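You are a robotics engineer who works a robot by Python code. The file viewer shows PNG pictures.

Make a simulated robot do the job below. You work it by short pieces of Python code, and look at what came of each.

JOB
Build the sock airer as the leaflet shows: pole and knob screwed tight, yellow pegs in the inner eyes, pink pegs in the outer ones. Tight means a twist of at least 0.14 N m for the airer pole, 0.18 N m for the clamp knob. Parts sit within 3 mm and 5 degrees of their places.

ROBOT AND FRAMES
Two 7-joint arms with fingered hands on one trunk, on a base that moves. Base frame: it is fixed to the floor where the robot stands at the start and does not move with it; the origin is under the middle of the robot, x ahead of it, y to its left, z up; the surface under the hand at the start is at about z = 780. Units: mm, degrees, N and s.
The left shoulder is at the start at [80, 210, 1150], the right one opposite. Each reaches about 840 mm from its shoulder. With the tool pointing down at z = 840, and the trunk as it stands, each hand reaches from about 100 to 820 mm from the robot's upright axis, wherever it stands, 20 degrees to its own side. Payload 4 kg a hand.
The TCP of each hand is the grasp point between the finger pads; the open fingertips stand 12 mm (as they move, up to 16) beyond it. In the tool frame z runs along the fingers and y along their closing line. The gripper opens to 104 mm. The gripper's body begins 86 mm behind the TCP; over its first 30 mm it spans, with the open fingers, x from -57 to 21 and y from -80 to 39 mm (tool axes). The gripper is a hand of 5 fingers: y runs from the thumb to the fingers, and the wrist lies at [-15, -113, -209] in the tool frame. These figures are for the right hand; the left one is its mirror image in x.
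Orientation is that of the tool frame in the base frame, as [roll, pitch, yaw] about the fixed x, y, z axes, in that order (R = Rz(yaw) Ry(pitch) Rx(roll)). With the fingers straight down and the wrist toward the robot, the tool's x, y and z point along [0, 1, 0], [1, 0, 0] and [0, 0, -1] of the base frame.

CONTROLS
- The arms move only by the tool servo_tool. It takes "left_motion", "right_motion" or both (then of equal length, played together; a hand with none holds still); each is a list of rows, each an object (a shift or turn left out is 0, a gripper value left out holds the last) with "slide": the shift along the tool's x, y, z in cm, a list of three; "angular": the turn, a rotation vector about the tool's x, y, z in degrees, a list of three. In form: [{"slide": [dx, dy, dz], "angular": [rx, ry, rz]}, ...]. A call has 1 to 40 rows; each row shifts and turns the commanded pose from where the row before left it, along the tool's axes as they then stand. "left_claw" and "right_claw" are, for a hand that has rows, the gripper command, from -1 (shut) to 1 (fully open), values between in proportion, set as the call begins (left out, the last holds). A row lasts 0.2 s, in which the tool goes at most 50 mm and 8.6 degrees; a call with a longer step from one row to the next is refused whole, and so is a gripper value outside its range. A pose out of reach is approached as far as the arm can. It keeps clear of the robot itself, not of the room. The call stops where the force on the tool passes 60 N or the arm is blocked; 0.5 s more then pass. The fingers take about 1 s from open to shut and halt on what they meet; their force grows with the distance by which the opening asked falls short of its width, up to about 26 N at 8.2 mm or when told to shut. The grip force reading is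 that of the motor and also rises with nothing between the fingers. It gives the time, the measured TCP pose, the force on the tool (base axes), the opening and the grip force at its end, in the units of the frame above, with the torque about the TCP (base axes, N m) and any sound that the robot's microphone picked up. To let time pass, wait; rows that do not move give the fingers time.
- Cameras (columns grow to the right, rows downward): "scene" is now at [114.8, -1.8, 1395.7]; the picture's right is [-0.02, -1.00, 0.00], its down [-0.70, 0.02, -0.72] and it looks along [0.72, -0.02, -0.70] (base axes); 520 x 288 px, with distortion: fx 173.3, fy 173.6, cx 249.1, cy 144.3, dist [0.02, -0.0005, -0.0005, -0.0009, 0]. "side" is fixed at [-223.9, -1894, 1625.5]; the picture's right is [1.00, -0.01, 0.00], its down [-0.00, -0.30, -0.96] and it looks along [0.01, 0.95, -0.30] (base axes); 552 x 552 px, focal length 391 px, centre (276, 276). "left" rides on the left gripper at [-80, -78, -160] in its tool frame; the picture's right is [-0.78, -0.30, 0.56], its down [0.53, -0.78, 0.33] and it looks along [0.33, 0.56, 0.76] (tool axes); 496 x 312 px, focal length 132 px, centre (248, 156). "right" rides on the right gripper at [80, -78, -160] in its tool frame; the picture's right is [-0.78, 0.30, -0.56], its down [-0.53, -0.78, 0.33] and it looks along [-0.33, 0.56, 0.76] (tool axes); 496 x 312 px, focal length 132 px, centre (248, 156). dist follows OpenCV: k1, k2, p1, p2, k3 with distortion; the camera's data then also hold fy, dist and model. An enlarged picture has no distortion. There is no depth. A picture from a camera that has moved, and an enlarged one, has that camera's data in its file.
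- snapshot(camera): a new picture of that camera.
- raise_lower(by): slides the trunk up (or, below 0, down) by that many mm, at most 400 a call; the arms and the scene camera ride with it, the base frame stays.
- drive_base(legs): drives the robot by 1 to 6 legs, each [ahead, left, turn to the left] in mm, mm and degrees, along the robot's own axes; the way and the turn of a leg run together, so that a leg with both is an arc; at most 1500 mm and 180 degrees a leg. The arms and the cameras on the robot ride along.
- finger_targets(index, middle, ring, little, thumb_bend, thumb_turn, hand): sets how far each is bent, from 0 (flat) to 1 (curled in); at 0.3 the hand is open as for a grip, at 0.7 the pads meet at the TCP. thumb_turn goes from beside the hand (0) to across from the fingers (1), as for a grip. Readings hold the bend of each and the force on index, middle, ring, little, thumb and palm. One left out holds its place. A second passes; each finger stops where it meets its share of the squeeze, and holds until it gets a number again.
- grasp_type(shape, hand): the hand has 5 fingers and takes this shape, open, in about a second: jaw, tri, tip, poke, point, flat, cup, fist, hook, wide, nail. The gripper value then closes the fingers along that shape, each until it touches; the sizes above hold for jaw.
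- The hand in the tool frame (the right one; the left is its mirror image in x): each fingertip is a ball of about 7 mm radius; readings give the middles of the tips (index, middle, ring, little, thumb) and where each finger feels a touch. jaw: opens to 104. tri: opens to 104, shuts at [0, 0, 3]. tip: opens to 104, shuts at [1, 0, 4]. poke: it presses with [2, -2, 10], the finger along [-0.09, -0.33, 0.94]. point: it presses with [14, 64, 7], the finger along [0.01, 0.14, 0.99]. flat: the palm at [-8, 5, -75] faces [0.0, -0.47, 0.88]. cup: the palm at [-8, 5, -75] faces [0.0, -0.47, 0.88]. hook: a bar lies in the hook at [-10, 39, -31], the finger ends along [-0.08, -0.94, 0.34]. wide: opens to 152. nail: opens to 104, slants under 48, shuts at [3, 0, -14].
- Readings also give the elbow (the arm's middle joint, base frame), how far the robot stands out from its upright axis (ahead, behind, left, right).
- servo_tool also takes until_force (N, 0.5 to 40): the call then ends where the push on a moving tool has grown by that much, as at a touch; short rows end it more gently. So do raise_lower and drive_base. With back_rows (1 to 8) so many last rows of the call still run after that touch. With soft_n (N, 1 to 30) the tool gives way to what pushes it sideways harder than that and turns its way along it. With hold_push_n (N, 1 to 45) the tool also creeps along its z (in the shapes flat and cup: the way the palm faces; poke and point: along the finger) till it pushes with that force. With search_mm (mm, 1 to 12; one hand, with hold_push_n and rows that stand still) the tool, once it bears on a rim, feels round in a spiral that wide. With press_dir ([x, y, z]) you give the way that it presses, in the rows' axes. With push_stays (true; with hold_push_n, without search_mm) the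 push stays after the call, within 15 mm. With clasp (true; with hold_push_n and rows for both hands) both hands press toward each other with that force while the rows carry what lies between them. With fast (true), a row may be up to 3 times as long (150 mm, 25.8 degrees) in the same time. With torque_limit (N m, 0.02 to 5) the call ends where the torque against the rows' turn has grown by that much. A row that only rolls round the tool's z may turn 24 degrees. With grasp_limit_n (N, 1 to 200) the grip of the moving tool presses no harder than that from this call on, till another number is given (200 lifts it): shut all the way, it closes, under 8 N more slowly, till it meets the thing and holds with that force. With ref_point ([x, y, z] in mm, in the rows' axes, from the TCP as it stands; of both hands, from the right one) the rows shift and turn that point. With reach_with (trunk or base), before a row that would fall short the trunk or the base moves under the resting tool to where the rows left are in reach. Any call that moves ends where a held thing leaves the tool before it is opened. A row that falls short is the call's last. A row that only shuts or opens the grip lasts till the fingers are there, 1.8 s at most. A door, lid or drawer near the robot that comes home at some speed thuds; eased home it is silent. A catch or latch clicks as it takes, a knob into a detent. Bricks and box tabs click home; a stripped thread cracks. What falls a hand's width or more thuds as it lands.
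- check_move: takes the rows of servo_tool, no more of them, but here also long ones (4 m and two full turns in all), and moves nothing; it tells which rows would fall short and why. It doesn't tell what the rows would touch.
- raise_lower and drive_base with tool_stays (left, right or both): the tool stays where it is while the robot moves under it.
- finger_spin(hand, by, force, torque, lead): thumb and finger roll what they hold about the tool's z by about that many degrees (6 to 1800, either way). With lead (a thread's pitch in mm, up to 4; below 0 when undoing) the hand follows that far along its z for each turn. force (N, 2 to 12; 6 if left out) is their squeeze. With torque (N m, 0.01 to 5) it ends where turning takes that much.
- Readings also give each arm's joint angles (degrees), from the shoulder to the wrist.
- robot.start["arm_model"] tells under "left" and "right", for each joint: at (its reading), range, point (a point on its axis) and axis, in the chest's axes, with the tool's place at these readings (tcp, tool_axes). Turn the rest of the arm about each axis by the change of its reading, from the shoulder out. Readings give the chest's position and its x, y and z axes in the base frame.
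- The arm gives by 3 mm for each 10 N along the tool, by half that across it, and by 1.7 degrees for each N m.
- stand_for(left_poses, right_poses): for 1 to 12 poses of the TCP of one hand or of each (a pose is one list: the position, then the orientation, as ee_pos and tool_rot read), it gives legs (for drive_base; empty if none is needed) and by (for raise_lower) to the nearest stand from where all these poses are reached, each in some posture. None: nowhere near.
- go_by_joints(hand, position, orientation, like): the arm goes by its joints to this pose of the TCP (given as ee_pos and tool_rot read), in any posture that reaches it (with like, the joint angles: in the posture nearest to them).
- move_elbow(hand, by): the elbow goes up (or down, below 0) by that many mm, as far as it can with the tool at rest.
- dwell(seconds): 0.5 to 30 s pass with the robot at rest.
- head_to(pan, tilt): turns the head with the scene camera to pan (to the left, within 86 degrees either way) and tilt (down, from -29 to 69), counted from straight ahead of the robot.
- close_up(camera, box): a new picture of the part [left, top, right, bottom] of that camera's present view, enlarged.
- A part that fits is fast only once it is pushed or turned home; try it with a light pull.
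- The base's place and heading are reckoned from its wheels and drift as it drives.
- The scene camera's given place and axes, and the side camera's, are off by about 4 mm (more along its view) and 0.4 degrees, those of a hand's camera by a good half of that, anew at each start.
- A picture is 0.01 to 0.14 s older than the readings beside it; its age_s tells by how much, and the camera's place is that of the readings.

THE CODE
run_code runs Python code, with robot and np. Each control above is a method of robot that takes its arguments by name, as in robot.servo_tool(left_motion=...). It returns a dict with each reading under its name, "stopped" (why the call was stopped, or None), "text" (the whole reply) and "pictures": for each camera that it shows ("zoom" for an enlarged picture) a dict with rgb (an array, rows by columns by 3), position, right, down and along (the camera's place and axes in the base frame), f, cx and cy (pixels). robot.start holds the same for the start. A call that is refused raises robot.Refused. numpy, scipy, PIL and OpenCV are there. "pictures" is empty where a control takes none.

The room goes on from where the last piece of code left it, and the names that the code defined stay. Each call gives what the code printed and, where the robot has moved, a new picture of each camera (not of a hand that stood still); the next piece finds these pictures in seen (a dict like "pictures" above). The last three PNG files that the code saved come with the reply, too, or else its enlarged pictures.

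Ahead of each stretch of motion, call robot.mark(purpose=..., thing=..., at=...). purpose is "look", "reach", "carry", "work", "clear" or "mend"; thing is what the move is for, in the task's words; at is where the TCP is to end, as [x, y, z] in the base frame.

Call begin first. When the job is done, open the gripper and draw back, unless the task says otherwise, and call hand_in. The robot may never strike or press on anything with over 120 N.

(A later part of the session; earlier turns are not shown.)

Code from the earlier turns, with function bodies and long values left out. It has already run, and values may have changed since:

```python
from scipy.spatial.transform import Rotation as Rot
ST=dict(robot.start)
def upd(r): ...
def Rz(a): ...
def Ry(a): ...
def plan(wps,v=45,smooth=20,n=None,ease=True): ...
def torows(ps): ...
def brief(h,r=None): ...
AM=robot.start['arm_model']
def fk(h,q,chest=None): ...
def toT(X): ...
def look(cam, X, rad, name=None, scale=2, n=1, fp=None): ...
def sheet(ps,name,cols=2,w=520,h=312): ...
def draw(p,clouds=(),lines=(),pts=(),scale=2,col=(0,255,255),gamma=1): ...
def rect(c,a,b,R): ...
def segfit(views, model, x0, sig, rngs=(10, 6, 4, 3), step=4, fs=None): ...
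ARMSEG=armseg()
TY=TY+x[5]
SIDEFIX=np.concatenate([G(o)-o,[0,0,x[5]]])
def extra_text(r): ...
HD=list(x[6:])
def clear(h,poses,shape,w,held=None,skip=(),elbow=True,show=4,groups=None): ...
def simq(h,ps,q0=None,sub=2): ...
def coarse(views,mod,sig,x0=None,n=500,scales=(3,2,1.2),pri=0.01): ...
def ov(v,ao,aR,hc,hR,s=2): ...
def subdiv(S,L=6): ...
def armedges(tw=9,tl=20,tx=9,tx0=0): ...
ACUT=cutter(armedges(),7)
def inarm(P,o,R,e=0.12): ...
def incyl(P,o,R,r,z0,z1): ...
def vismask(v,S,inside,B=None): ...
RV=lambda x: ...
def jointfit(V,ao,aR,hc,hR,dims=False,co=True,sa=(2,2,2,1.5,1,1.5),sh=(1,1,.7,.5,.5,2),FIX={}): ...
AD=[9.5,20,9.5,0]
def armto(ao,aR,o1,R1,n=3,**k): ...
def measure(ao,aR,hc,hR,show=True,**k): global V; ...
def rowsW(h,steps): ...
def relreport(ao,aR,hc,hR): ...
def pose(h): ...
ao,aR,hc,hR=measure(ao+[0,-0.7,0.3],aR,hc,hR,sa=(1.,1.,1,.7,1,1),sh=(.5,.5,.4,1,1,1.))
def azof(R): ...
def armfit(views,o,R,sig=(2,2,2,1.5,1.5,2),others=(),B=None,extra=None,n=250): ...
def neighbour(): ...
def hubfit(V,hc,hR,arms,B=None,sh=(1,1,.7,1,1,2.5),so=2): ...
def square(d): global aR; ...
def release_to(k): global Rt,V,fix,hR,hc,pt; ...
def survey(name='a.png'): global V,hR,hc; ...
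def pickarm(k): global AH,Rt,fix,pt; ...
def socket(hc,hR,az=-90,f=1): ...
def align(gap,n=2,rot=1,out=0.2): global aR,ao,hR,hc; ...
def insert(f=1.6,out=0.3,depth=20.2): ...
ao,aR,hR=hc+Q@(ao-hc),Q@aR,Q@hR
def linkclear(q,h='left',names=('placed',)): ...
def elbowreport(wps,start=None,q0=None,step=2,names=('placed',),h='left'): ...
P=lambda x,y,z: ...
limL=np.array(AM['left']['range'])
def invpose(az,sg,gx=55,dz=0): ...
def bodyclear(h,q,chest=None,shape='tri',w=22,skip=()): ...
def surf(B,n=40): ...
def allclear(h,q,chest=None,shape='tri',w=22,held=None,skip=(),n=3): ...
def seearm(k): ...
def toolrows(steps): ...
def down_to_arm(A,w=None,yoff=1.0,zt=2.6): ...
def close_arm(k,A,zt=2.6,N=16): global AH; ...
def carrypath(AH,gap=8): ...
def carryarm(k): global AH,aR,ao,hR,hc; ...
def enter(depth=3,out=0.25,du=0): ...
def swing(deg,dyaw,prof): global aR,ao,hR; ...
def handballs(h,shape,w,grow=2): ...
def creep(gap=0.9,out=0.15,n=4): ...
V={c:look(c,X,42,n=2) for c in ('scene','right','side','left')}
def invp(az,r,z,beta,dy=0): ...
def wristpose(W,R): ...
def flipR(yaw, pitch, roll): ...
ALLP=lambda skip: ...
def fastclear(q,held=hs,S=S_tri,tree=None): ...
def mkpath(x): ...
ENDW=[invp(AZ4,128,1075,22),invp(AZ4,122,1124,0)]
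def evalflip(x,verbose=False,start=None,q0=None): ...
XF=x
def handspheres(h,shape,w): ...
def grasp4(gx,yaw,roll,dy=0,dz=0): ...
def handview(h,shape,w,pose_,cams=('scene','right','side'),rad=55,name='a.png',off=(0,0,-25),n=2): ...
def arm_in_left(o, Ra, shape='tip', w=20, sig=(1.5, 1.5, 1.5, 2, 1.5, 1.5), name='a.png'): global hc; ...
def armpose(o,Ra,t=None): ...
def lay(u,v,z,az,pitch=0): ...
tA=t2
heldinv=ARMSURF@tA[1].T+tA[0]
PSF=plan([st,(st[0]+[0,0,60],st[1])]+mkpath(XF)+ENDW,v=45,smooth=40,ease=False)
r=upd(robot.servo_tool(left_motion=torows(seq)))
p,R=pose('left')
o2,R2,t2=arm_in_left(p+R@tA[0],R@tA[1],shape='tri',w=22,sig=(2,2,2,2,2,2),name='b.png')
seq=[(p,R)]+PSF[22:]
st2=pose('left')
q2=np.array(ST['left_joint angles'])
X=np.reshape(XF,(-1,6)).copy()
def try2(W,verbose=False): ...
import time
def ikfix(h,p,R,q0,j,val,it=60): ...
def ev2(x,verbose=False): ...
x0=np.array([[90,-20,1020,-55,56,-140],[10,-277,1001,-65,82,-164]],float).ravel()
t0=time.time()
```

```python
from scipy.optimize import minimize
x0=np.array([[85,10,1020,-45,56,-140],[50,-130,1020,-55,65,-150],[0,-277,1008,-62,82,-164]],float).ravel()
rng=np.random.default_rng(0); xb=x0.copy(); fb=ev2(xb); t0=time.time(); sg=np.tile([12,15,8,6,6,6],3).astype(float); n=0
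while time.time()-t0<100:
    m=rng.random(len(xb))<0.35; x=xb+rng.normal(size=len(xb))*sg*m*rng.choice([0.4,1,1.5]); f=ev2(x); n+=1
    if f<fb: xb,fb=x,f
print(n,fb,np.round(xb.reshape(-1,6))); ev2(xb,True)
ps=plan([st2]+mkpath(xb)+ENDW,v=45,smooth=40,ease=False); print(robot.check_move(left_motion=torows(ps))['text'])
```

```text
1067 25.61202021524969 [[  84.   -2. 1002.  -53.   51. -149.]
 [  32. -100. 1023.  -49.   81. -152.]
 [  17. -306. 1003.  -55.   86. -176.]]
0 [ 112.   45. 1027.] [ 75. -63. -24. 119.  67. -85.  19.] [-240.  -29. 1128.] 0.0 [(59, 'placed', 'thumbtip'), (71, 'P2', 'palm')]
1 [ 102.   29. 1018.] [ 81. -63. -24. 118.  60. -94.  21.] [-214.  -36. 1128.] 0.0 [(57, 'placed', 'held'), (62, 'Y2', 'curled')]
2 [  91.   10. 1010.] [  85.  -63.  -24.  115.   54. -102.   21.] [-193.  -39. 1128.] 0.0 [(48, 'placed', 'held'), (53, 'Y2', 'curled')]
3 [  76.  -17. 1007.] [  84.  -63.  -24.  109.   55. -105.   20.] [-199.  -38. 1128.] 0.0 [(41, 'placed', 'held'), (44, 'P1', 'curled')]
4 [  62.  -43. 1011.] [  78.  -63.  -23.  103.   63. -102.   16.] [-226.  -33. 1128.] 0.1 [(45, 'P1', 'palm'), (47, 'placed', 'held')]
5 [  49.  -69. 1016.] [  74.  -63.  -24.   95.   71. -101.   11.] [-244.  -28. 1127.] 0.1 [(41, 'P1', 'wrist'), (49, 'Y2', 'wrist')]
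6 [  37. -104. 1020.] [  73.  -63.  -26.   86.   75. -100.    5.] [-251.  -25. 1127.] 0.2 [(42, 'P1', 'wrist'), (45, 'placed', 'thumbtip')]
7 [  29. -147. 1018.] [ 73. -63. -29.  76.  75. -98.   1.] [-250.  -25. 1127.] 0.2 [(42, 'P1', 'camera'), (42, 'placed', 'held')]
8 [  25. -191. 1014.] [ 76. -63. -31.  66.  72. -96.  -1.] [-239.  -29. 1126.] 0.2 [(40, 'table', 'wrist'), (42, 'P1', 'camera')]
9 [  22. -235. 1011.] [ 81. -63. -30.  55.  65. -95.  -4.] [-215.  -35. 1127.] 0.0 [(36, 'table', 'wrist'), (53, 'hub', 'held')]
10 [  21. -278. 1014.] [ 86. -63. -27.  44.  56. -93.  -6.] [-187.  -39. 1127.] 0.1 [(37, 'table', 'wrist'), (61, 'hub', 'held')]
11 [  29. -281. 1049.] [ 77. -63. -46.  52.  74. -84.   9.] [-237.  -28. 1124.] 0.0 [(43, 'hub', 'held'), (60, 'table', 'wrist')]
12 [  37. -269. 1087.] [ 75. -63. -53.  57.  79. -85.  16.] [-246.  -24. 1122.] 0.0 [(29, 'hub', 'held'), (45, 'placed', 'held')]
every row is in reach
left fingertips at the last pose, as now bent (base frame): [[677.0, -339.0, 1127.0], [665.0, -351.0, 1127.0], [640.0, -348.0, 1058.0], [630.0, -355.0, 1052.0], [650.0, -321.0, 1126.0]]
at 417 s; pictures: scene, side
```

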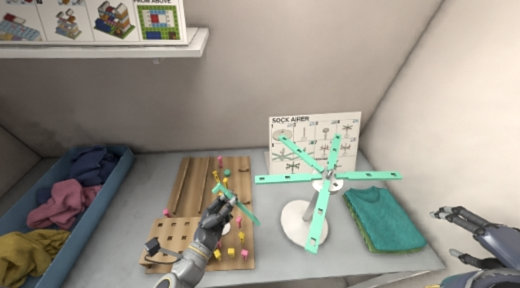

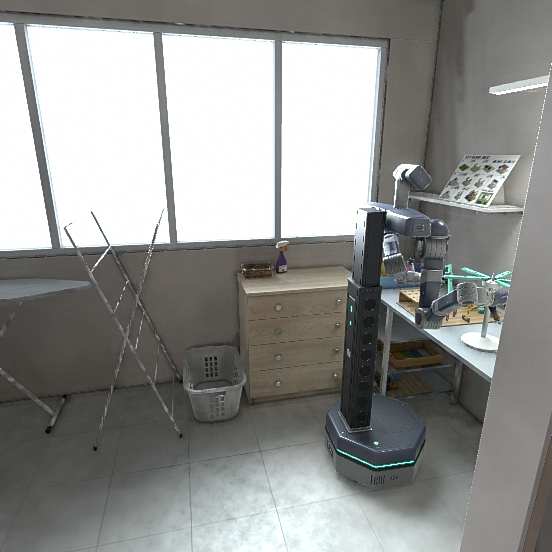

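```python
XF2=xb.copy(); PS2=plan([st2]+mkpath(XF2)+ENDW,v=38,smooth=40,ease=True); print(len(PS2))
t=robot.check_move(left_motion=torows(PS2))['text']; print(t); assert 'every row is in reach' in t
r=upd(robot.servo_tool(left_motion=torows(PS2))); brief('left'); print(r.get('left_touch'),r.get('heard')); extra_text(r); assert not r['stopped']
p,R=pose('left'); print(p-PS2[-1][0],Rot.from_matrix(R@PS2[-1][1].T).as_rotvec(degrees=True),ST['chest position'])
o2,R2,t2=arm_in_left(p+R@tA[0],R@tA[1],shape='tri',w=22,sig=(2,2,2,2,2,2),name='b.png'); print(t2[0],Rot.from_matrix(t2[1]).as_rotvec(degrees=True),toT(o2))
X=[hc,o2+R2@[35,0,0],hc-[0,0,15]]
sheet([look(c,X,42,n=2) for c in ('scene','right','side','left')],'a.png',2,640,400)
```

```text
21
every row is in reach
left fingertips at the last pose, as now bent (base frame): [[677.0, -338.0, 1127.0], [665.0, -350.0, 1127.0], [640.0, -348.0, 1058.0], [630.0, -355.0, 1052.0], [650.0, -321.0, 1126.0]]
left t 421.3 pos [662.4, -335.7, 1122.2] rot [-0.2, -0.3, -139.3] F [0.3, -0.8, -0.6] T [0.03, -0.01, 0.02] open 15.1 grip 16.1 ff [9.0, 6.4, 0.0, 0.0, 15.4, 0.1] q [82.7, -59.5, -62.6, 43.8, 86.1, -93.5, 11.5] elbow [372.2, -141.9, 1102.0] stopped None
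[[-8.7, 9.6, 4.2], [8.2, 8.8, 4.1], None, None, [-1.5, -12.9, 3.1]] None
  > left joints allow a turn about the tool's z of: [40.0, -60.0]
[-2.97  2.46 -2.16] [-0.04  0.36 -0.17] [337.9, -99.5, 1249.4]
pad centre in the arm frame [52.71  1.41 -4.14] arm az -150.7 z axis [-0.02 -0.01  1.  ] [361] 0.37
[-52.59  -0.03   9.06] [ 0.76  1.66 -1.57] [  84.21 -234.83 1130.63]
at 421 s; pictures: scene, left, side, b.png, a.png
```

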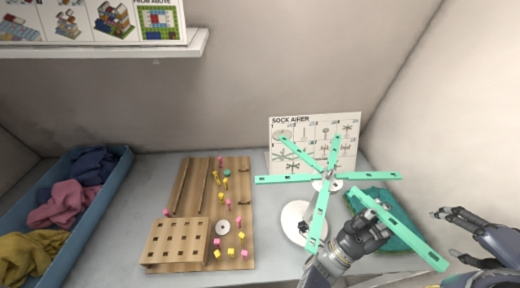

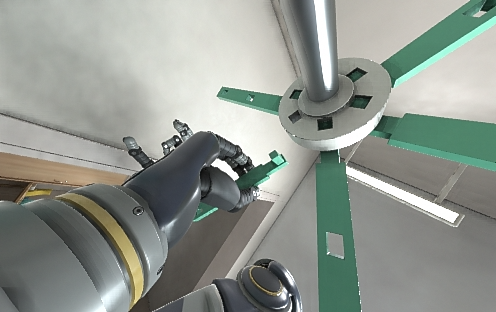

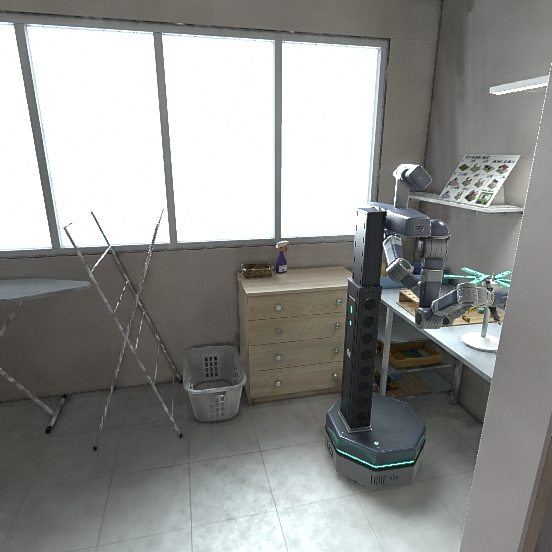

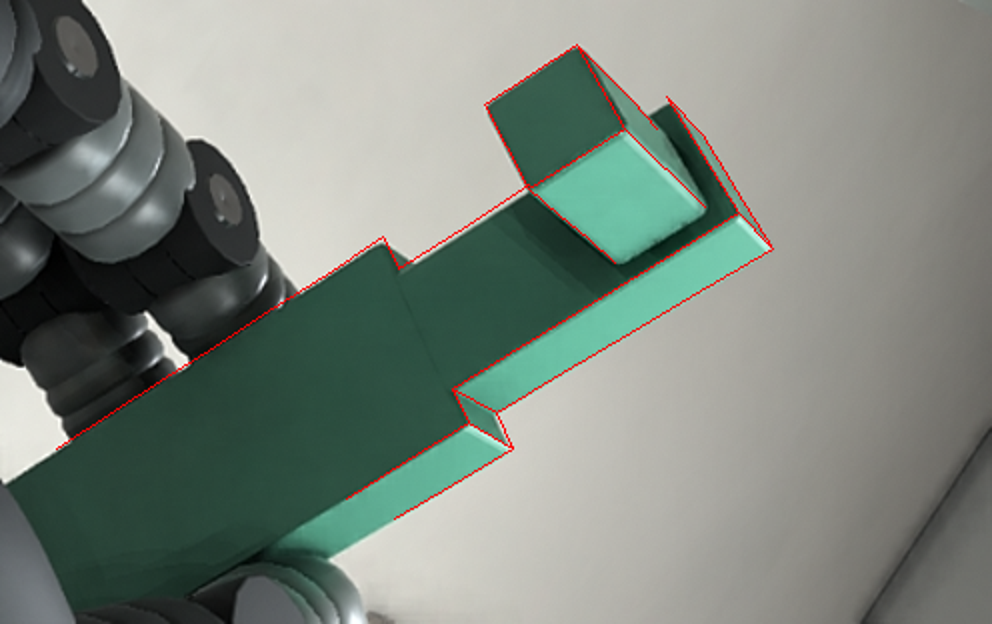

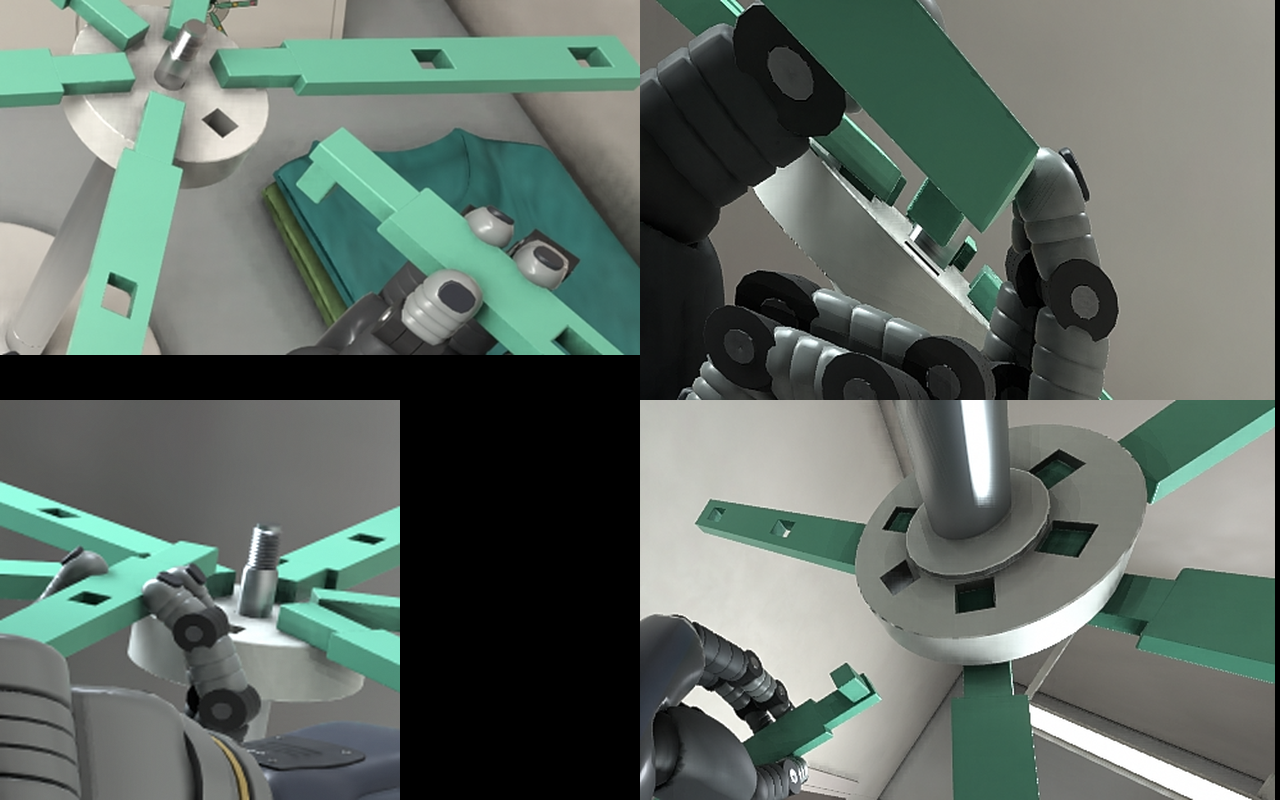

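```python
tA=t2
ao,aR,hc,hR=measure(o2+[3,-1.2,-0.8],R2,hc,hR,sa=(3,3,3,1.5,1.5,1.5))
```

```text
[201, 183, 107, 165] 0.32 [-3.64  0.62  4.42  0.92 -1.38  1.75 -0.23  1.81  0.49  0.34 -0.05 -0.51 -3.87  0.32  5.03 -0.44  0.23 -0.04]
tenon end - socket (u,v,z) [-36.18 -19.2    9.68] arm roll,droop,yaw [ 1.58  1.01 -1.57] hub [ 147.21 -202.88 1085.04] socket az -148.7 lean [-0.3  -0.37]
at 421 s; pictures: a.png
```

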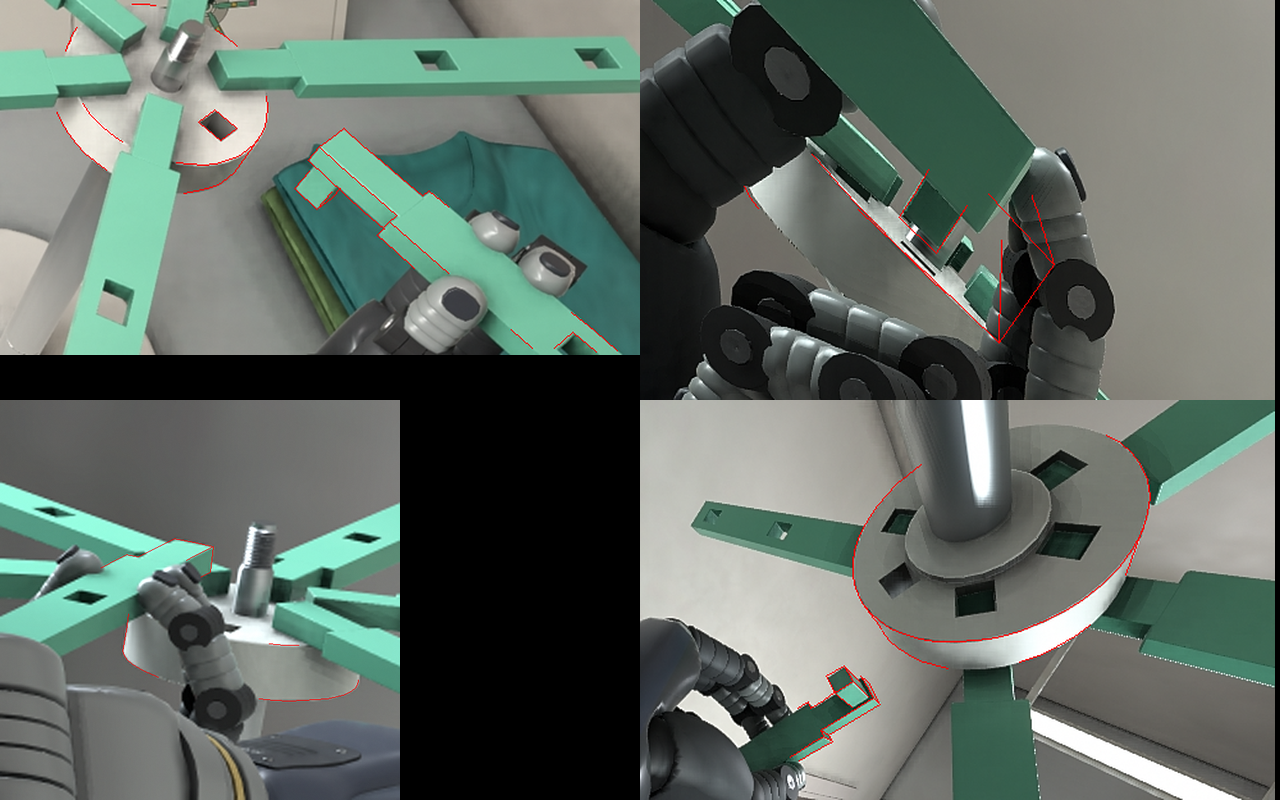

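```python
def measure(ao,aR,hc,hR,show=True,cams=('scene','side','left'),**k):
    global V
    X=[hc,ao+aR@[35,0,0],hc-[0,0,15]]
    V={c:look(c,X,42,n=2) for c in cams}
    (ao,aR),(hc,hR),x,info,ims=jointfit(V,ao,aR,hc,hR,**k); print(info['n'],info['med'],x[12:]); relreport(ao,aR,hc,hR)
    if show: sheet(ims+[look('right',[hc,hc+[0,0,15]],40,n=2)],'a.png',2,640,400)
    return ao,aR,hc,hR
def align(gap,n=2,rot=1,out=0.2,k=1):
    global ao,aR,hc,hR
    s,Rs=socket(hc,hR,azof(aR)); tip1=s+hR[:,2]*gap+Rs[:,0]*out; t0=ao+aR@[0,0,-30]; tip1=t0+(tip1-t0)*k
    rv=Rot.from_matrix(aR.T@Rs).as_rotvec(degrees=True)*rot; R1=aR@RV(rv); o1=tip1+R1@[0,0,30]
    armto(ao,aR,o1,R1,n=n); print('cmd tenon',Rz(-TY)@(tip1-t0),rv)
    ao,aR,hc,hR=measure(o1,R1,hc,hR,sa=(1.5,1.5,1.5,1,1,1),sh=(.3,.3,.3,.3,.3,.5))
s,Rs=socket(hc,hR,azof(aR)); 
pe=pose('left')[0]+(s+[0,0,0]-(ao+aR@[0,0,-30])); print(toT(pe)); 
print(clear('left',[(pe+[0,0,7],pose('left')[1]),(pe-[0,0,20],pose('left')[1])],'tri',16,skip=('A4',),show=0)[:5])
robot.mark(purpose='carry',thing='arm 4 into the last socket',at=(pe-[0,0,20]).tolist())
align(7,n=4)
```

```text
[  75.19 -242.61 1112.16]
[('hub', (22.5, 'index', 0)), ('placed', (23.2, 'fingers', 0)), ('pole', (42.0, 'index', 0)), ('table', (46.6, 'wrist', 1)), ('base', (51.5, 'wrist', 1))]
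left t 423.1 pos [695.7, -310.0, 1120.5] rot [-1.7, -1.2, -137.3] F [0.1, -0.5, -0.4] T [-0.04, -0.01, -0.01] open 14.6 grip 16.3 ff [8.0, 6.7, 0.0, 0.1, 14.6, 0.0] q [84.4, -58.0, -66.2, 47.0, 90.2, -90.4, 15.8] elbow [378.3, -138.9, 1097.4] stopped None
  > left joints allow a turn about the tool's z of: [50.0, -60.0]
cmd tenon [35.97 19.05 -2.68] [-1.58 -1.01  1.57]
[261, 45, 144] 0.29 [-1.19  1.01  0.49 -0.04  0.06  0.02 -3.48  0.98  5.55 -0.36  0.05 -0.  ]
tenon end - socket (u,v,z) [-1.    2.    7.78] arm roll,droop,yaw [0.05 0.09 1.87] hub [ 147.19 -203.12 1085.04] socket az -148.8 lean [-0.33 -0.41]
at 423 s; pictures: scene, left, side, a.png
```

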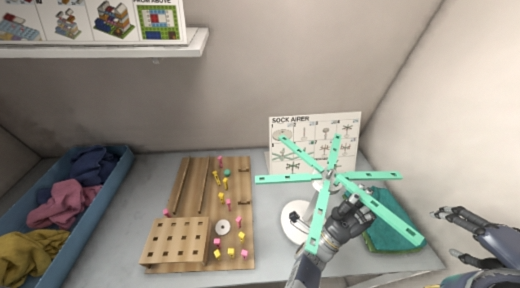

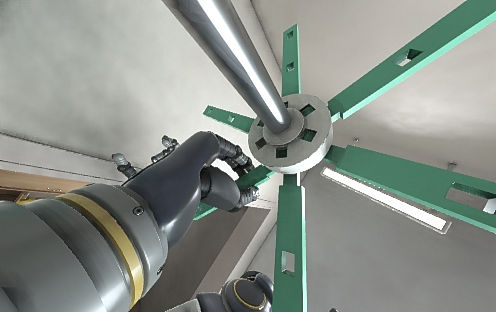

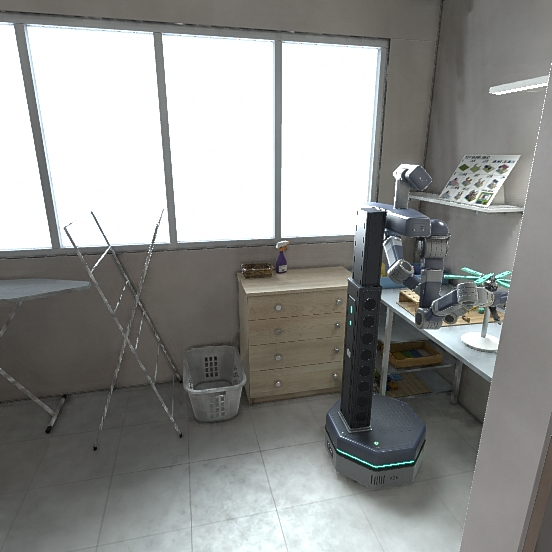

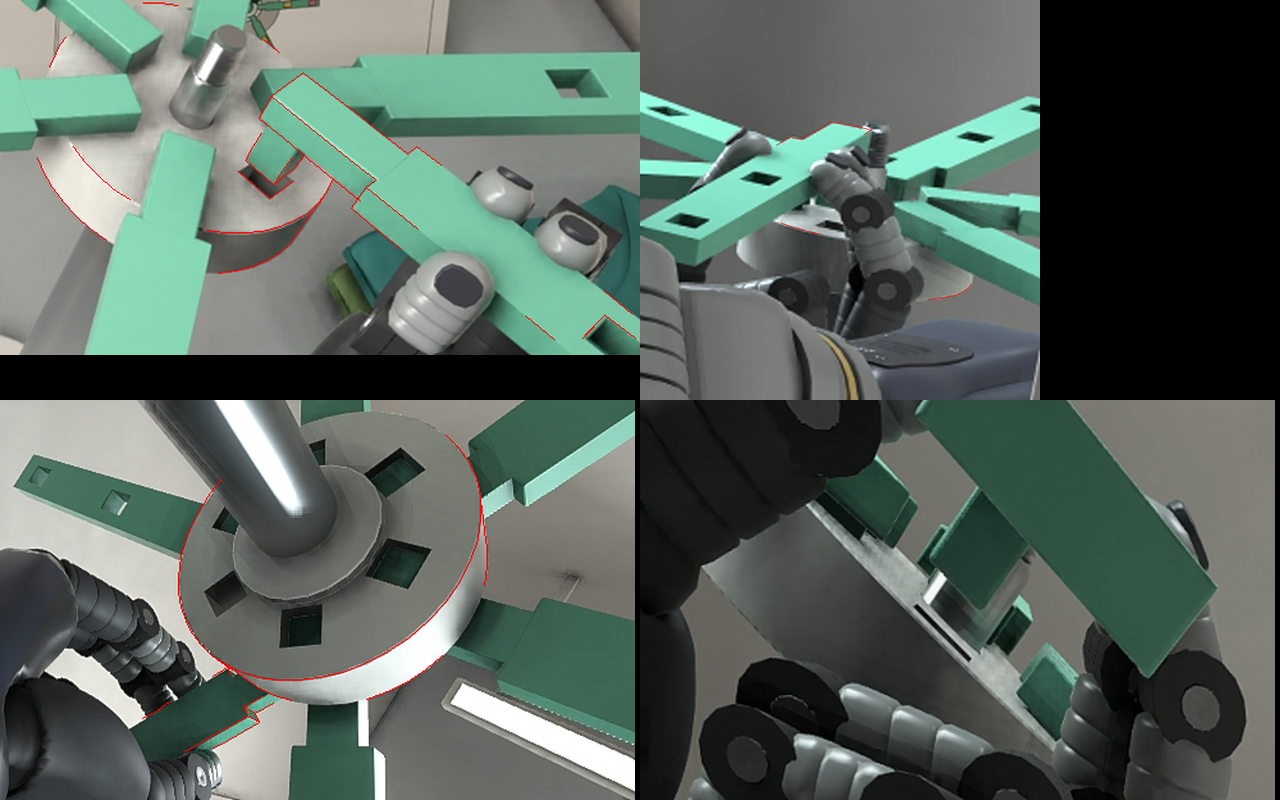

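```python
print(AD,HD)
s,Rs=socket(hc,hR,azof(aR))
vs=look('scene',[s,s+[0,0,25]],12,n=3); vr=look('right',[s,s+[0,0,20]],14,n=3)
sheet([ov(vs,ao,aR,hc,hR,1.5),vr],'a.png',2,720,480)
```

```text
[9.5, 20, 9.5, 0] [np.float64(39.852722033557015), np.float64(22.0), np.float64(26.104523468330747), np.float64(10.537748761928373), np.float64(6.403866412479039)]
at 423 s; pictures: a.png
```

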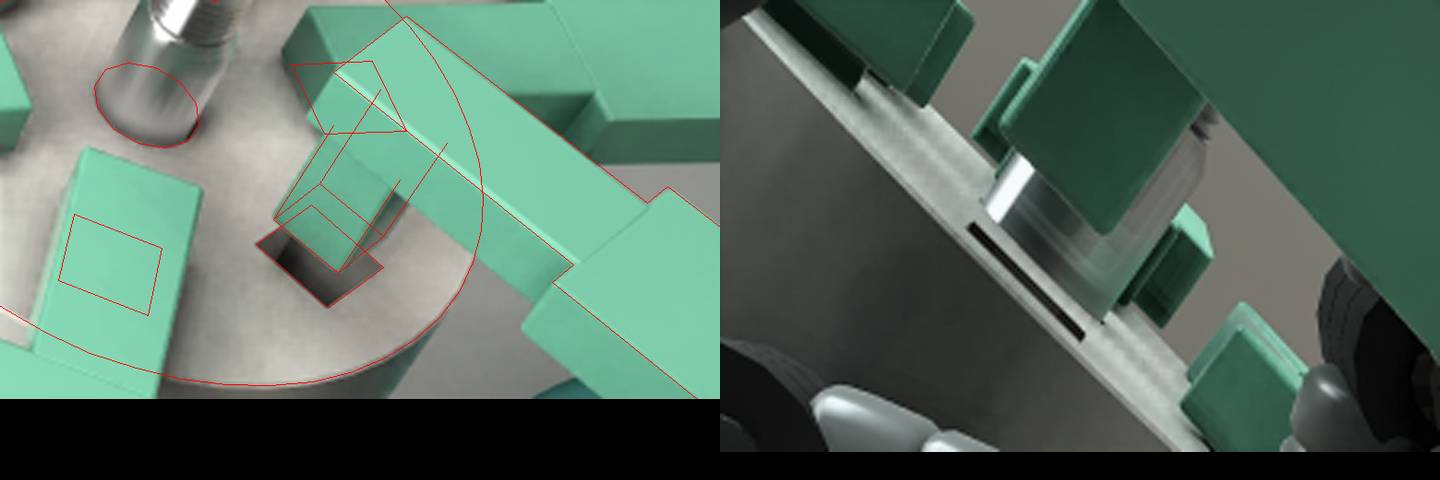

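```python
RSH=np.array([-3.64,0.62,4.42])
def tenfit(show=True,sig=1.5,co=True):
    global ao,RSH
    s,Rs=socket(hc,hR,azof(aR))
    vs=look('scene',[s,s+[0,0,22]],12,n=3); vr=look('right',[s+RSH,s+RSH+[0,0,20]],14,n=3); vs.pop('fix',None); vr.pop('fix',None)
    inside=lambda P:inarm(P,ao,aR)|incyl(P,hc,hR,39.8,-21.9,-0.1)
    SK=subdiv(np.array(rect(np.zeros(3),HD[3],HD[3],np.eye(3))),3.6)@Rs.T+s; A0=ACUT(armedges(*AD)); A0=A0[(A0[:,:,0].max(1)<30)]; A=A0@aR.T+ao
    M={}
    for v in (vs,vr):
        k=vismask(v,SK,inside); ka=vismask(v,A,inside)
        if v is vr: ka&=(A0[:,:,2].max(1)<-9.9)&(A0[:,:,2].min(1)<-12)
        M[v['cam']]=(SK[k],A[ka])
    def m(x,v):
        S_,A_=M[v['cam']]; sh=x[3:6] if v['cam']=='scene' else x[6:9]+RSH; return np.vstack([S_,A_+x[:3]])+sh
    x=np.zeros(9)
    if co:
        x[6:9]=coarse([vr],lambda y,v:m(np.r_[x[:6],y],v),[1.5,1.5,1.5],n=200)
    x,info=segfit([vs,vr],m,x,[sig]*3+[.5]*3+[2]*3,rngs=(12,8,5,4),step=4); print(info['n'],info['med'],x,info['sd'][:3])
    ims=[draw(v,lines=m(x,v),scale=1.5) for v in (vs,vr)]
    RSH=RSH+x[6:9]; ao=ao+x[:3]
    d=Rs.T@(ao+aR@[0,0,-30]-s); print('tenon end - socket (out,left,up)',d)
    if show: sheet(ims,'b.png',2,720,480)
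    return d
d=tenfit()
```

```text
[292, 111] 0.55 [ 0.07 -0.14 -0.1   0.4  -0.11 -0.61 -5.63 -7.   -0.06] [0.13 0.1  0.09]
tenon end - socket (out,left,up) [-0.21 -2.1   7.68]
at 423 s; pictures: b.png
```

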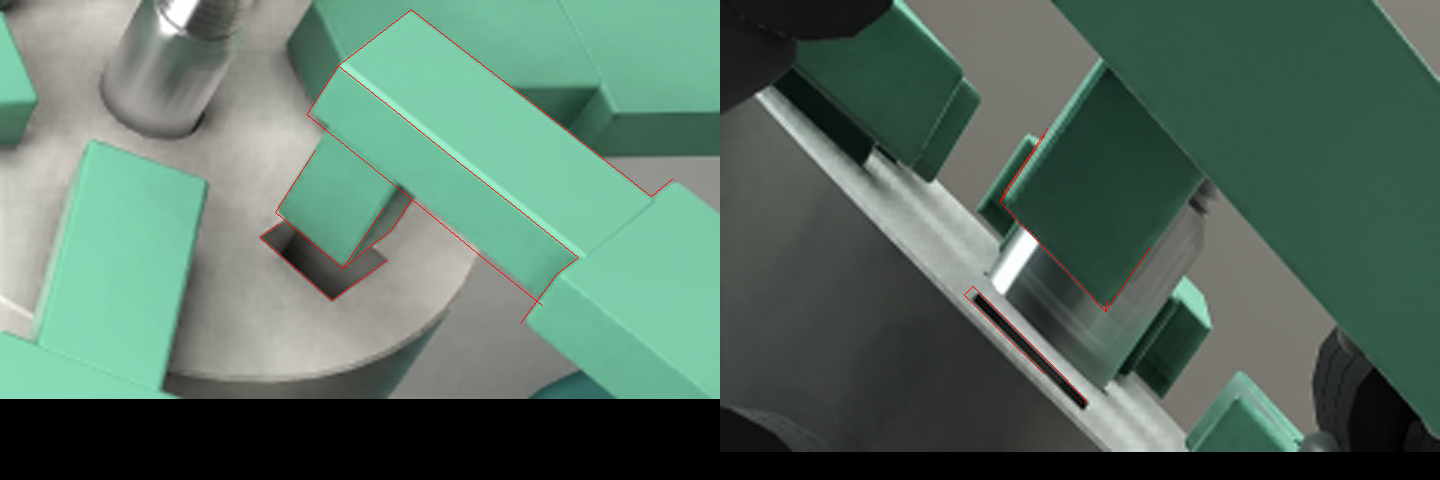

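```python
RSH=np.array([-3.64,0.62,4.42])+[-2,-3,0]
def stepto(dS,rot=0,n=3,**k):
    # shift the tenon by dS (socket axes) and square the arm by a share rot
    global ao,aR,hc,hR
    s,Rs=socket(hc,hR,azof(aR)); t0=ao+aR@[0,0,-30]; tip1=t0+Rs@np.array(dS,float)
    rv=Rot.from_matrix(aR.T@Rs).as_rotvec(degrees=True)*rot; R1=aR@RV(rv); o1=tip1+R1@[0,0,30]; pb=pose('left')[0]
    r=armto(ao,aR,o1,R1,n=n,**k); print('hand moved',Rs.T@(pose('left')[0]-pb))
    ao,aR,hc,hR=measure(o1,R1,hc,hR,sa=(1.5,1.5,1.5,1,1,1),sh=(.3,.3,.3,.3,.3,.5)); return r
stepto([0.3,1.9,-4.5],rot=0.7,n=3,until_force=2); d=tenfit()
```

```text
left t 424.2 pos [695.8, -310.4, 1115.8] rot [-1.9, -1.2, -139.0] F [-0.1, 0.0, -0.7] T [0.05, -0.03, -0.04] open 14.6 grip 16.4 ff [7.9, 6.6, 0.0, 0.1, 14.6, 0.1] q [85.0, -57.3, -66.6, 46.3, 89.6, -90.6, 17.0] elbow [381.3, -136.3, 1092.1] stopped None
  > left joints allow a turn about the tool's z of: [50.0, -50.0]
hand moved [ 1.37  0.79 -4.18]
[258, 43, 150] 0.3 [-1.09  0.85  0.5  -0.03  0.03  0.04 -3.86  0.13  5.8  -0.46  0.1  -0.11]
tenon end - socket (u,v,z) [0.28 0.14 3.03] arm roll,droop,yaw [-0.04  0.07  0.3 ] hub [ 147.04 -203.04 1085.06] socket az -148.9 lean [-0.33 -0.47]
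[289, 78] 0.43 [ 0.56 -0.46 -0.84  0.17  0.03 -0.11  0.43 -0.13 -0.37] [0.11 0.09 0.06]
tenon end - socket (out,left,up) [-0.46  0.73  2.19]
at 424 s; pictures: scene, left, side, a.png, b.png
```

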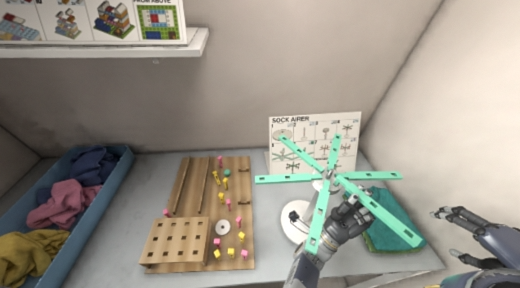

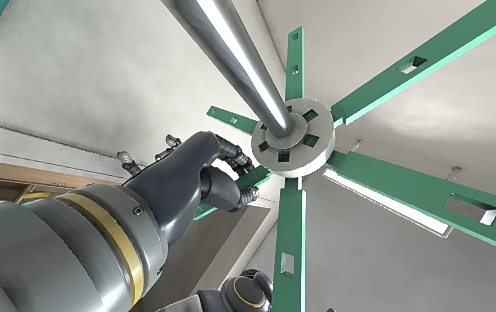

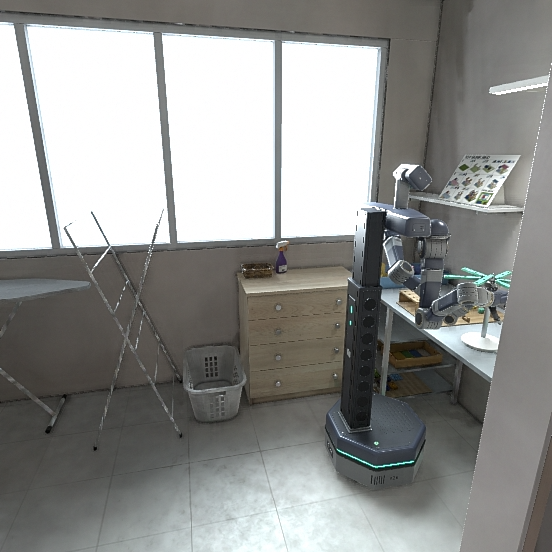

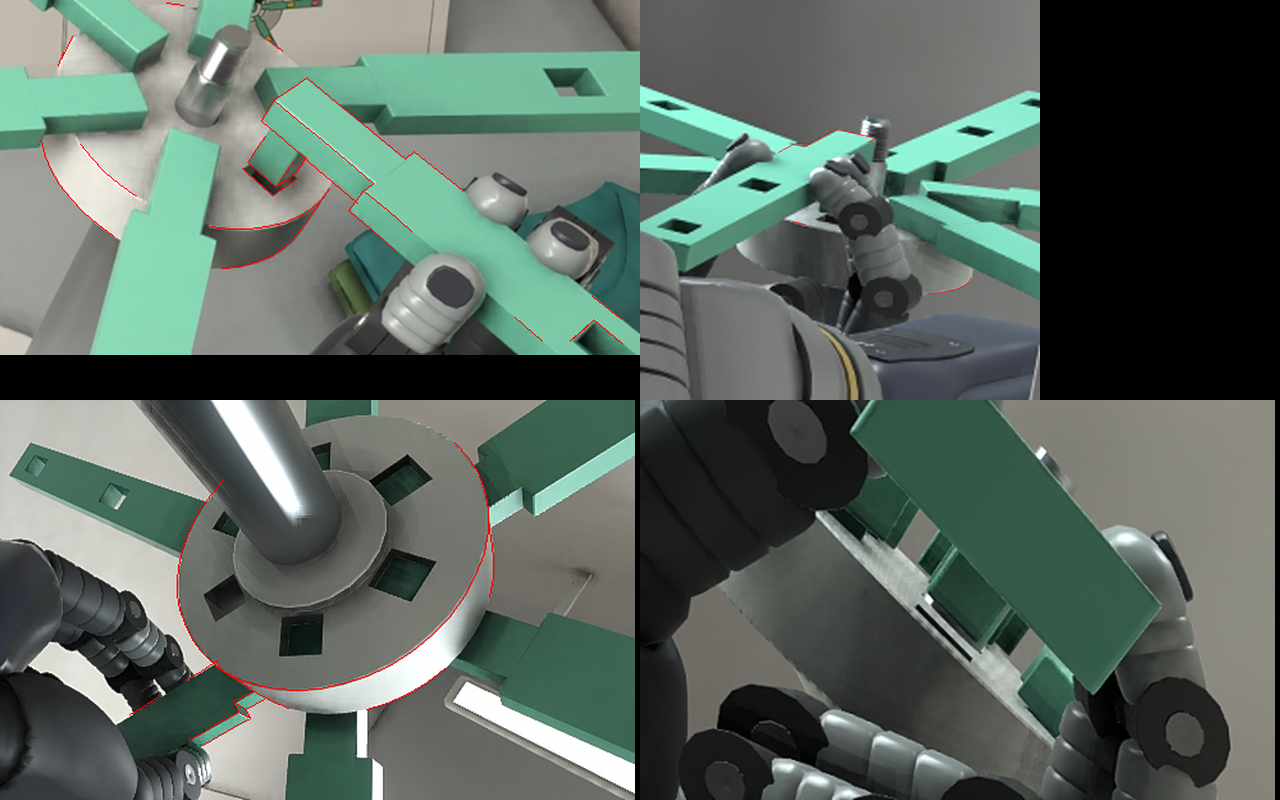

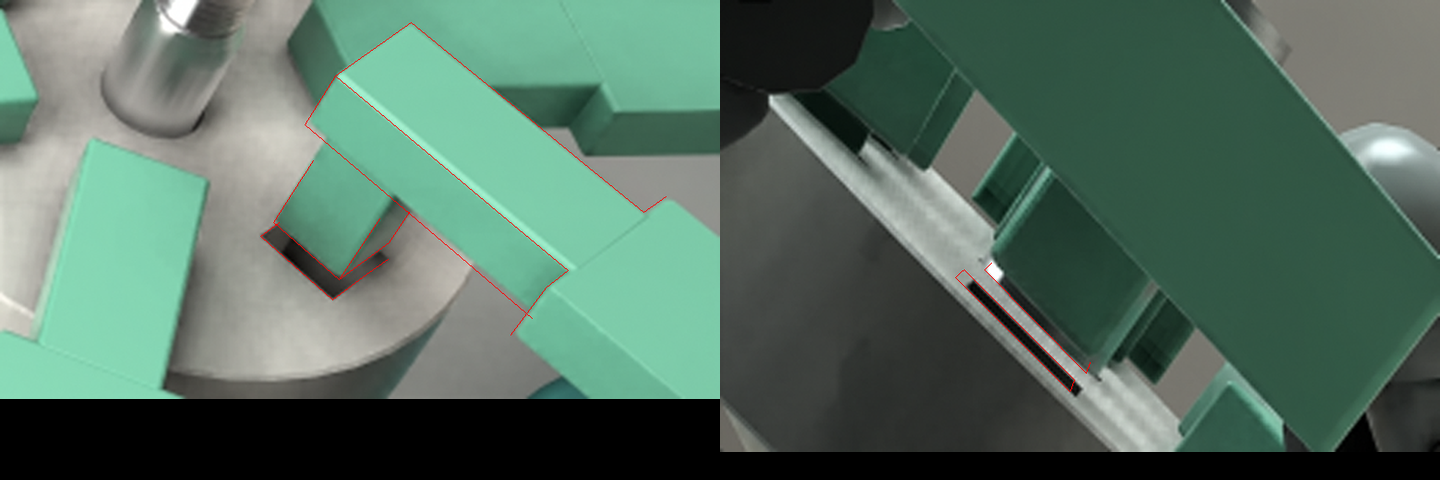

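```python
s,Rs=socket(hc,hR,azof(aR)); ao=ao-np.array([0.56,-0.46,-0.84]); relreport(ao,aR,hc,hR)
W=lambda x,y,z:Rz(-TY)@Rs@[x,y,z]
pb=pose('left')[0]
r=upd(robot.servo_tool(left_motion=rowsW('left',[W(0.35,0,-1.5),W(0.1,0,-1.5),W(0,0,-1.5),W(0,0,-1.5)]),until_force=1.6)); brief('left'); dm=pose('left')[0]-pb; print(Rs.T@dm)
ao,aR,hc,hR=measure(ao+Rs@[0.4,0,-6 if not r['stopped'] else dm[2]],aR,hc,hR,sa=(1.5,1.5,2,1,1,1),sh=(.5,.5,.4,.7,.7,1))
```

```text
tenon end - socket (u,v,z) [0.28 0.15 3.03] arm roll,droop,yaw [-0.04  0.07  0.3 ] hub [ 147.04 -203.04 1085.06] socket az -148.9 lean [-0.33 -0.47]
left t 425.4 pos [695.6, -312.4, 1110.7] rot [-1.9, -1.2, -139.0] F [-0.5, -0.8, -0.8] T [-0.01, 0.02, 0.0] open 15.3 grip 15.9 ff [8.1, 7.4, 0.0, 0.0, 15.4, 0.0] q [85.6, -56.7, -66.6, 44.7, 89.6, -91.2, 16.2] elbow [387.2, -133.9, 1089.6] stopped None
[ 1.08 -0.33 -6.59]
[235, 49, 159] 0.29 [-0.88  0.86  0.74  0.03  0.01 -0.02 -3.79  0.16  4.67 -0.61  0.05  0.09]
tenon end - socket (u,v,z) [-0.78 -0.51 -2.08] arm roll,droop,yaw [0.67 0.58 1.96] hub [ 147.   -203.03 1085.12] socket az -150.1 lean [-0.04 -0.71]
at 425 s; pictures: scene, left, side, a.png
```

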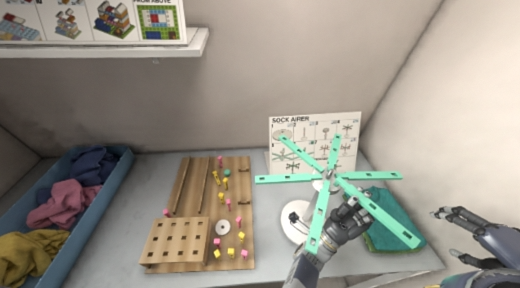

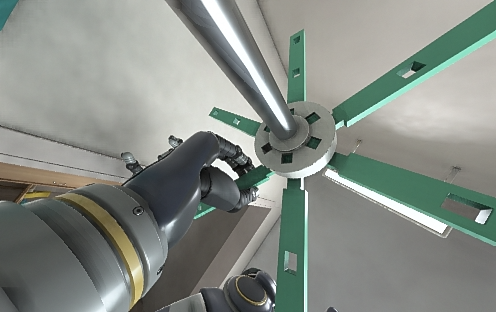

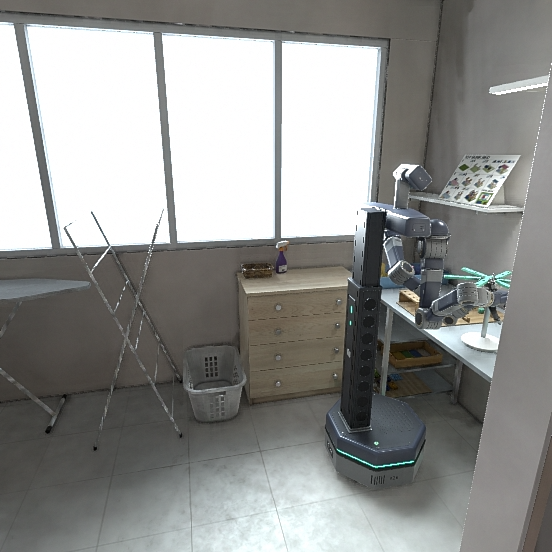

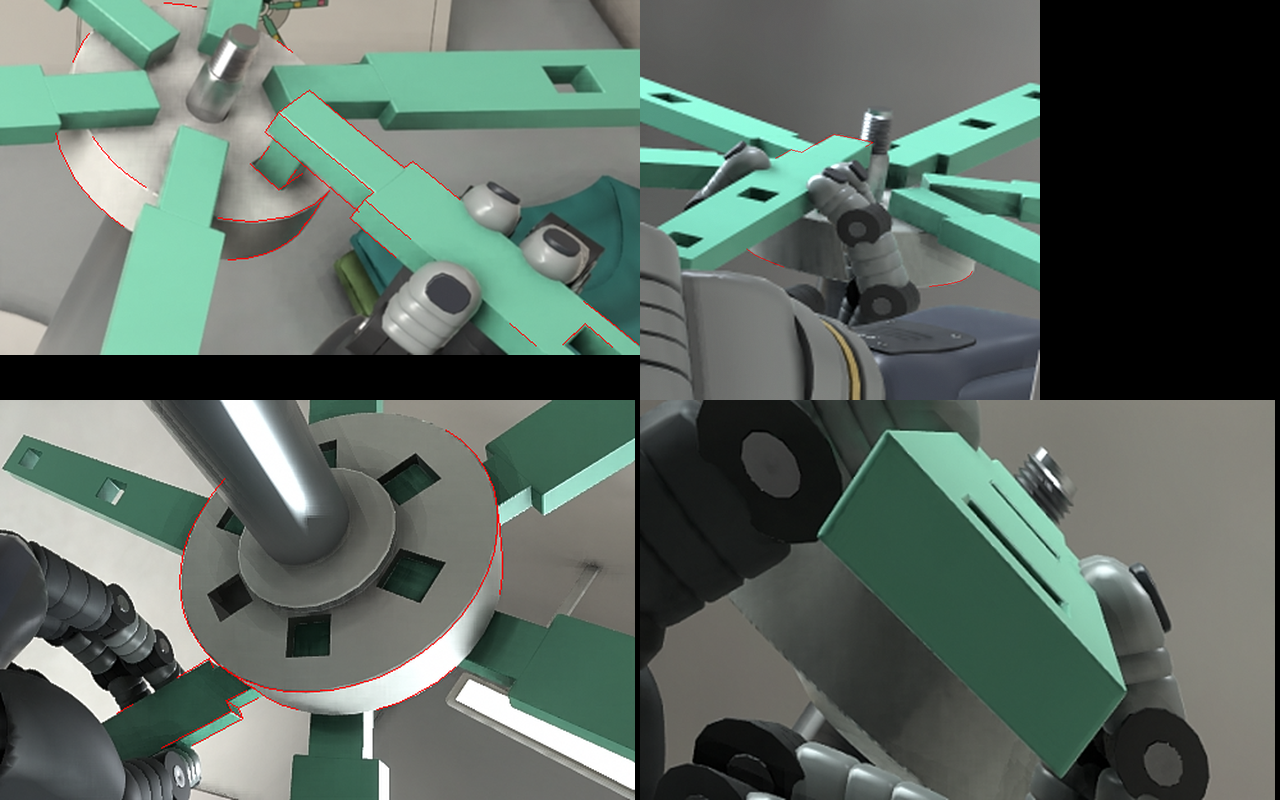

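```python
s,Rs=socket(hc,hR,azof(aR))
vs=look('scene',[s,s+[0,0,18]],10,n=4); vd=look('side',[s,s+[0,0,18]],25,n=4); p,R=pose('left')
vl=look('left',[s+[-4,0,-17]],14,n=3)
sheet([vs,ov(vs,ao,aR,hc,hR,1.5),vd,vl],'a.png',2,720,440)
r=upd(robot.dwell(seconds=0.5)); print(r['left_mean force'] if 'left_mean force' in r else r['left_contact_force'])
```

```text
[-0.07, 0.12, -0.19]
at 426 s; pictures: scene, side, a.png
```

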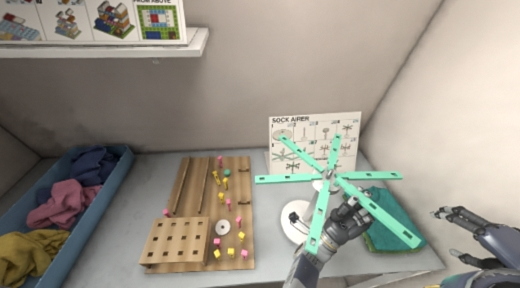

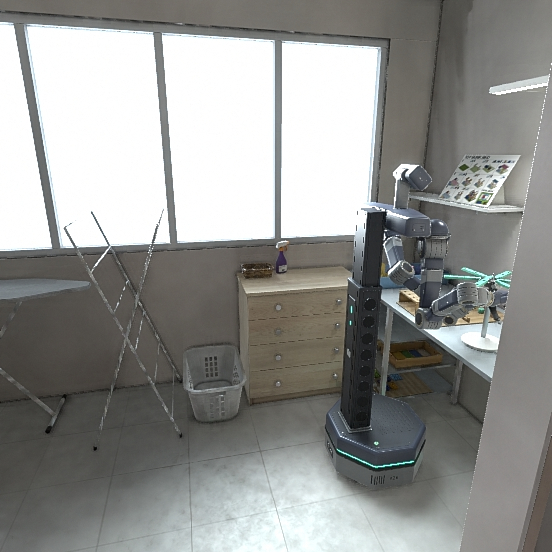

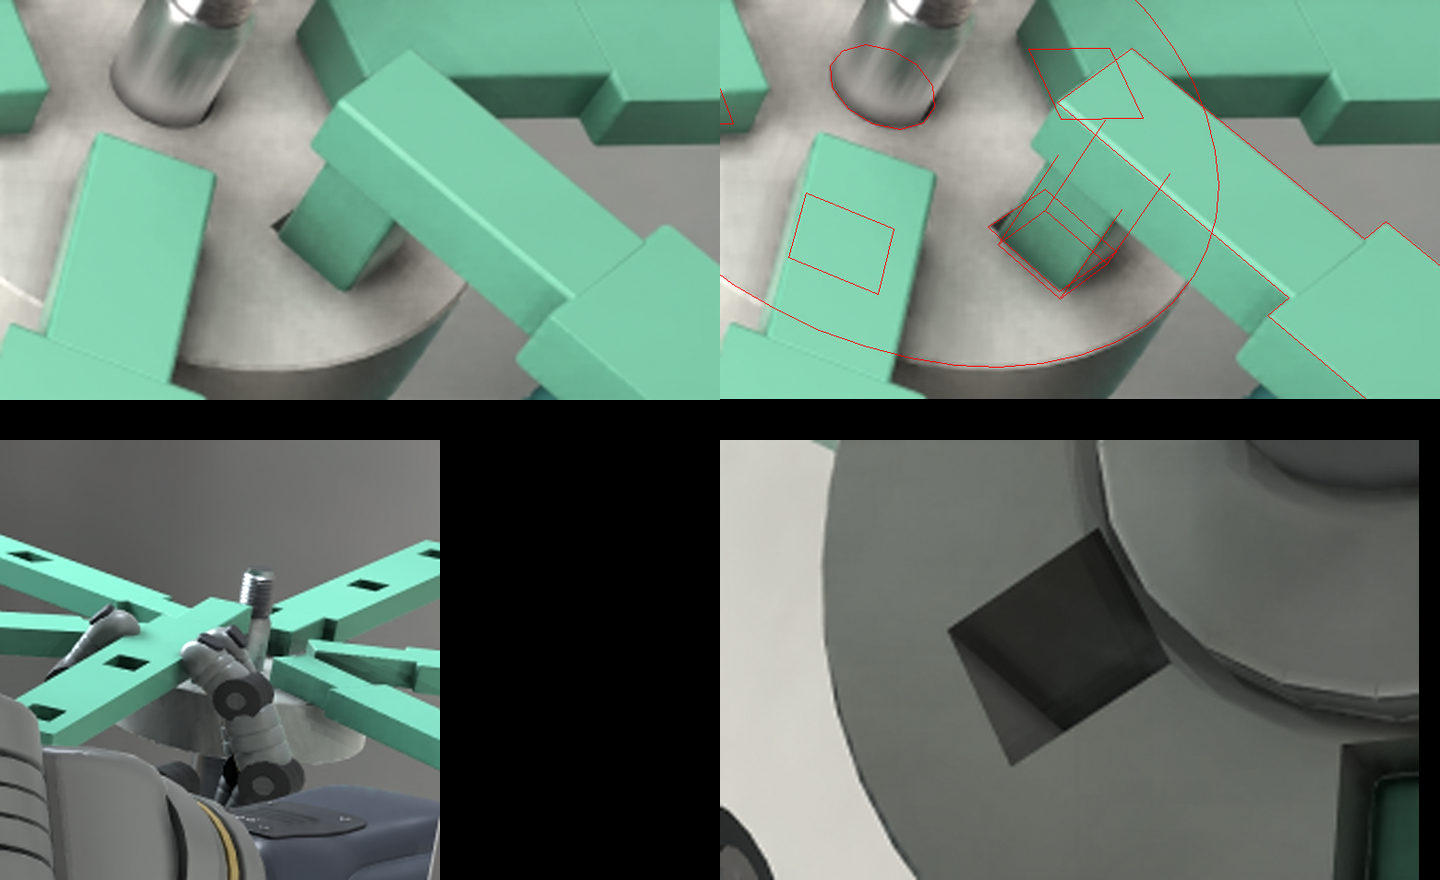

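```python
p,R=pose('left')
vS=look('scene',[ao,ao+aR@[174,0,0],ao-[0,0,25]],16,n=3); vD=look('side',[ao,ao+aR@[174,0,0]],22,n=3); vD['fix']=SIDEFIX; vR=look('right',[ao+aR@[174,0,-5],ao+aR@[60,0,0]],18,n=3)
for dr in (0,4):
    R1=aR@Ry(dr*1.0); o1=ao+aR@[52,0,0]-R1@[52,0,0]
    o3,R3,info,ims=armfit([vS,vD],o1,R1,sig=(2,2,2,1.5,2,1.5),B=handballs('left','tri',18),n=400); print(dr,info['n'],info['med']); relreport(o3,R3,hc,hR)
sheet(ims+[draw(vR,lines=ARMSEG@R3.T+o3+RSH,scale=1)],'a.png',2,720,440)
```

```text
0 [229, 208] 0.35
tenon end - socket (u,v,z) [-2.12 -0.22 -1.09] arm roll,droop,yaw [0.39 0.29 2.01] hub [ 147.   -203.03 1085.12] socket az -150.1 lean [-0.04 -0.71]
4 [236, 220] 0.33
tenon end - socket (u,v,z) [-2.34 -0.28 -1.02] arm roll,droop,yaw [0.42 0.31 2.05] hub [ 147.   -203.03 1085.12] socket az -150.1 lean [-0.04 -0.71]
at 426 s; pictures: a.png
```

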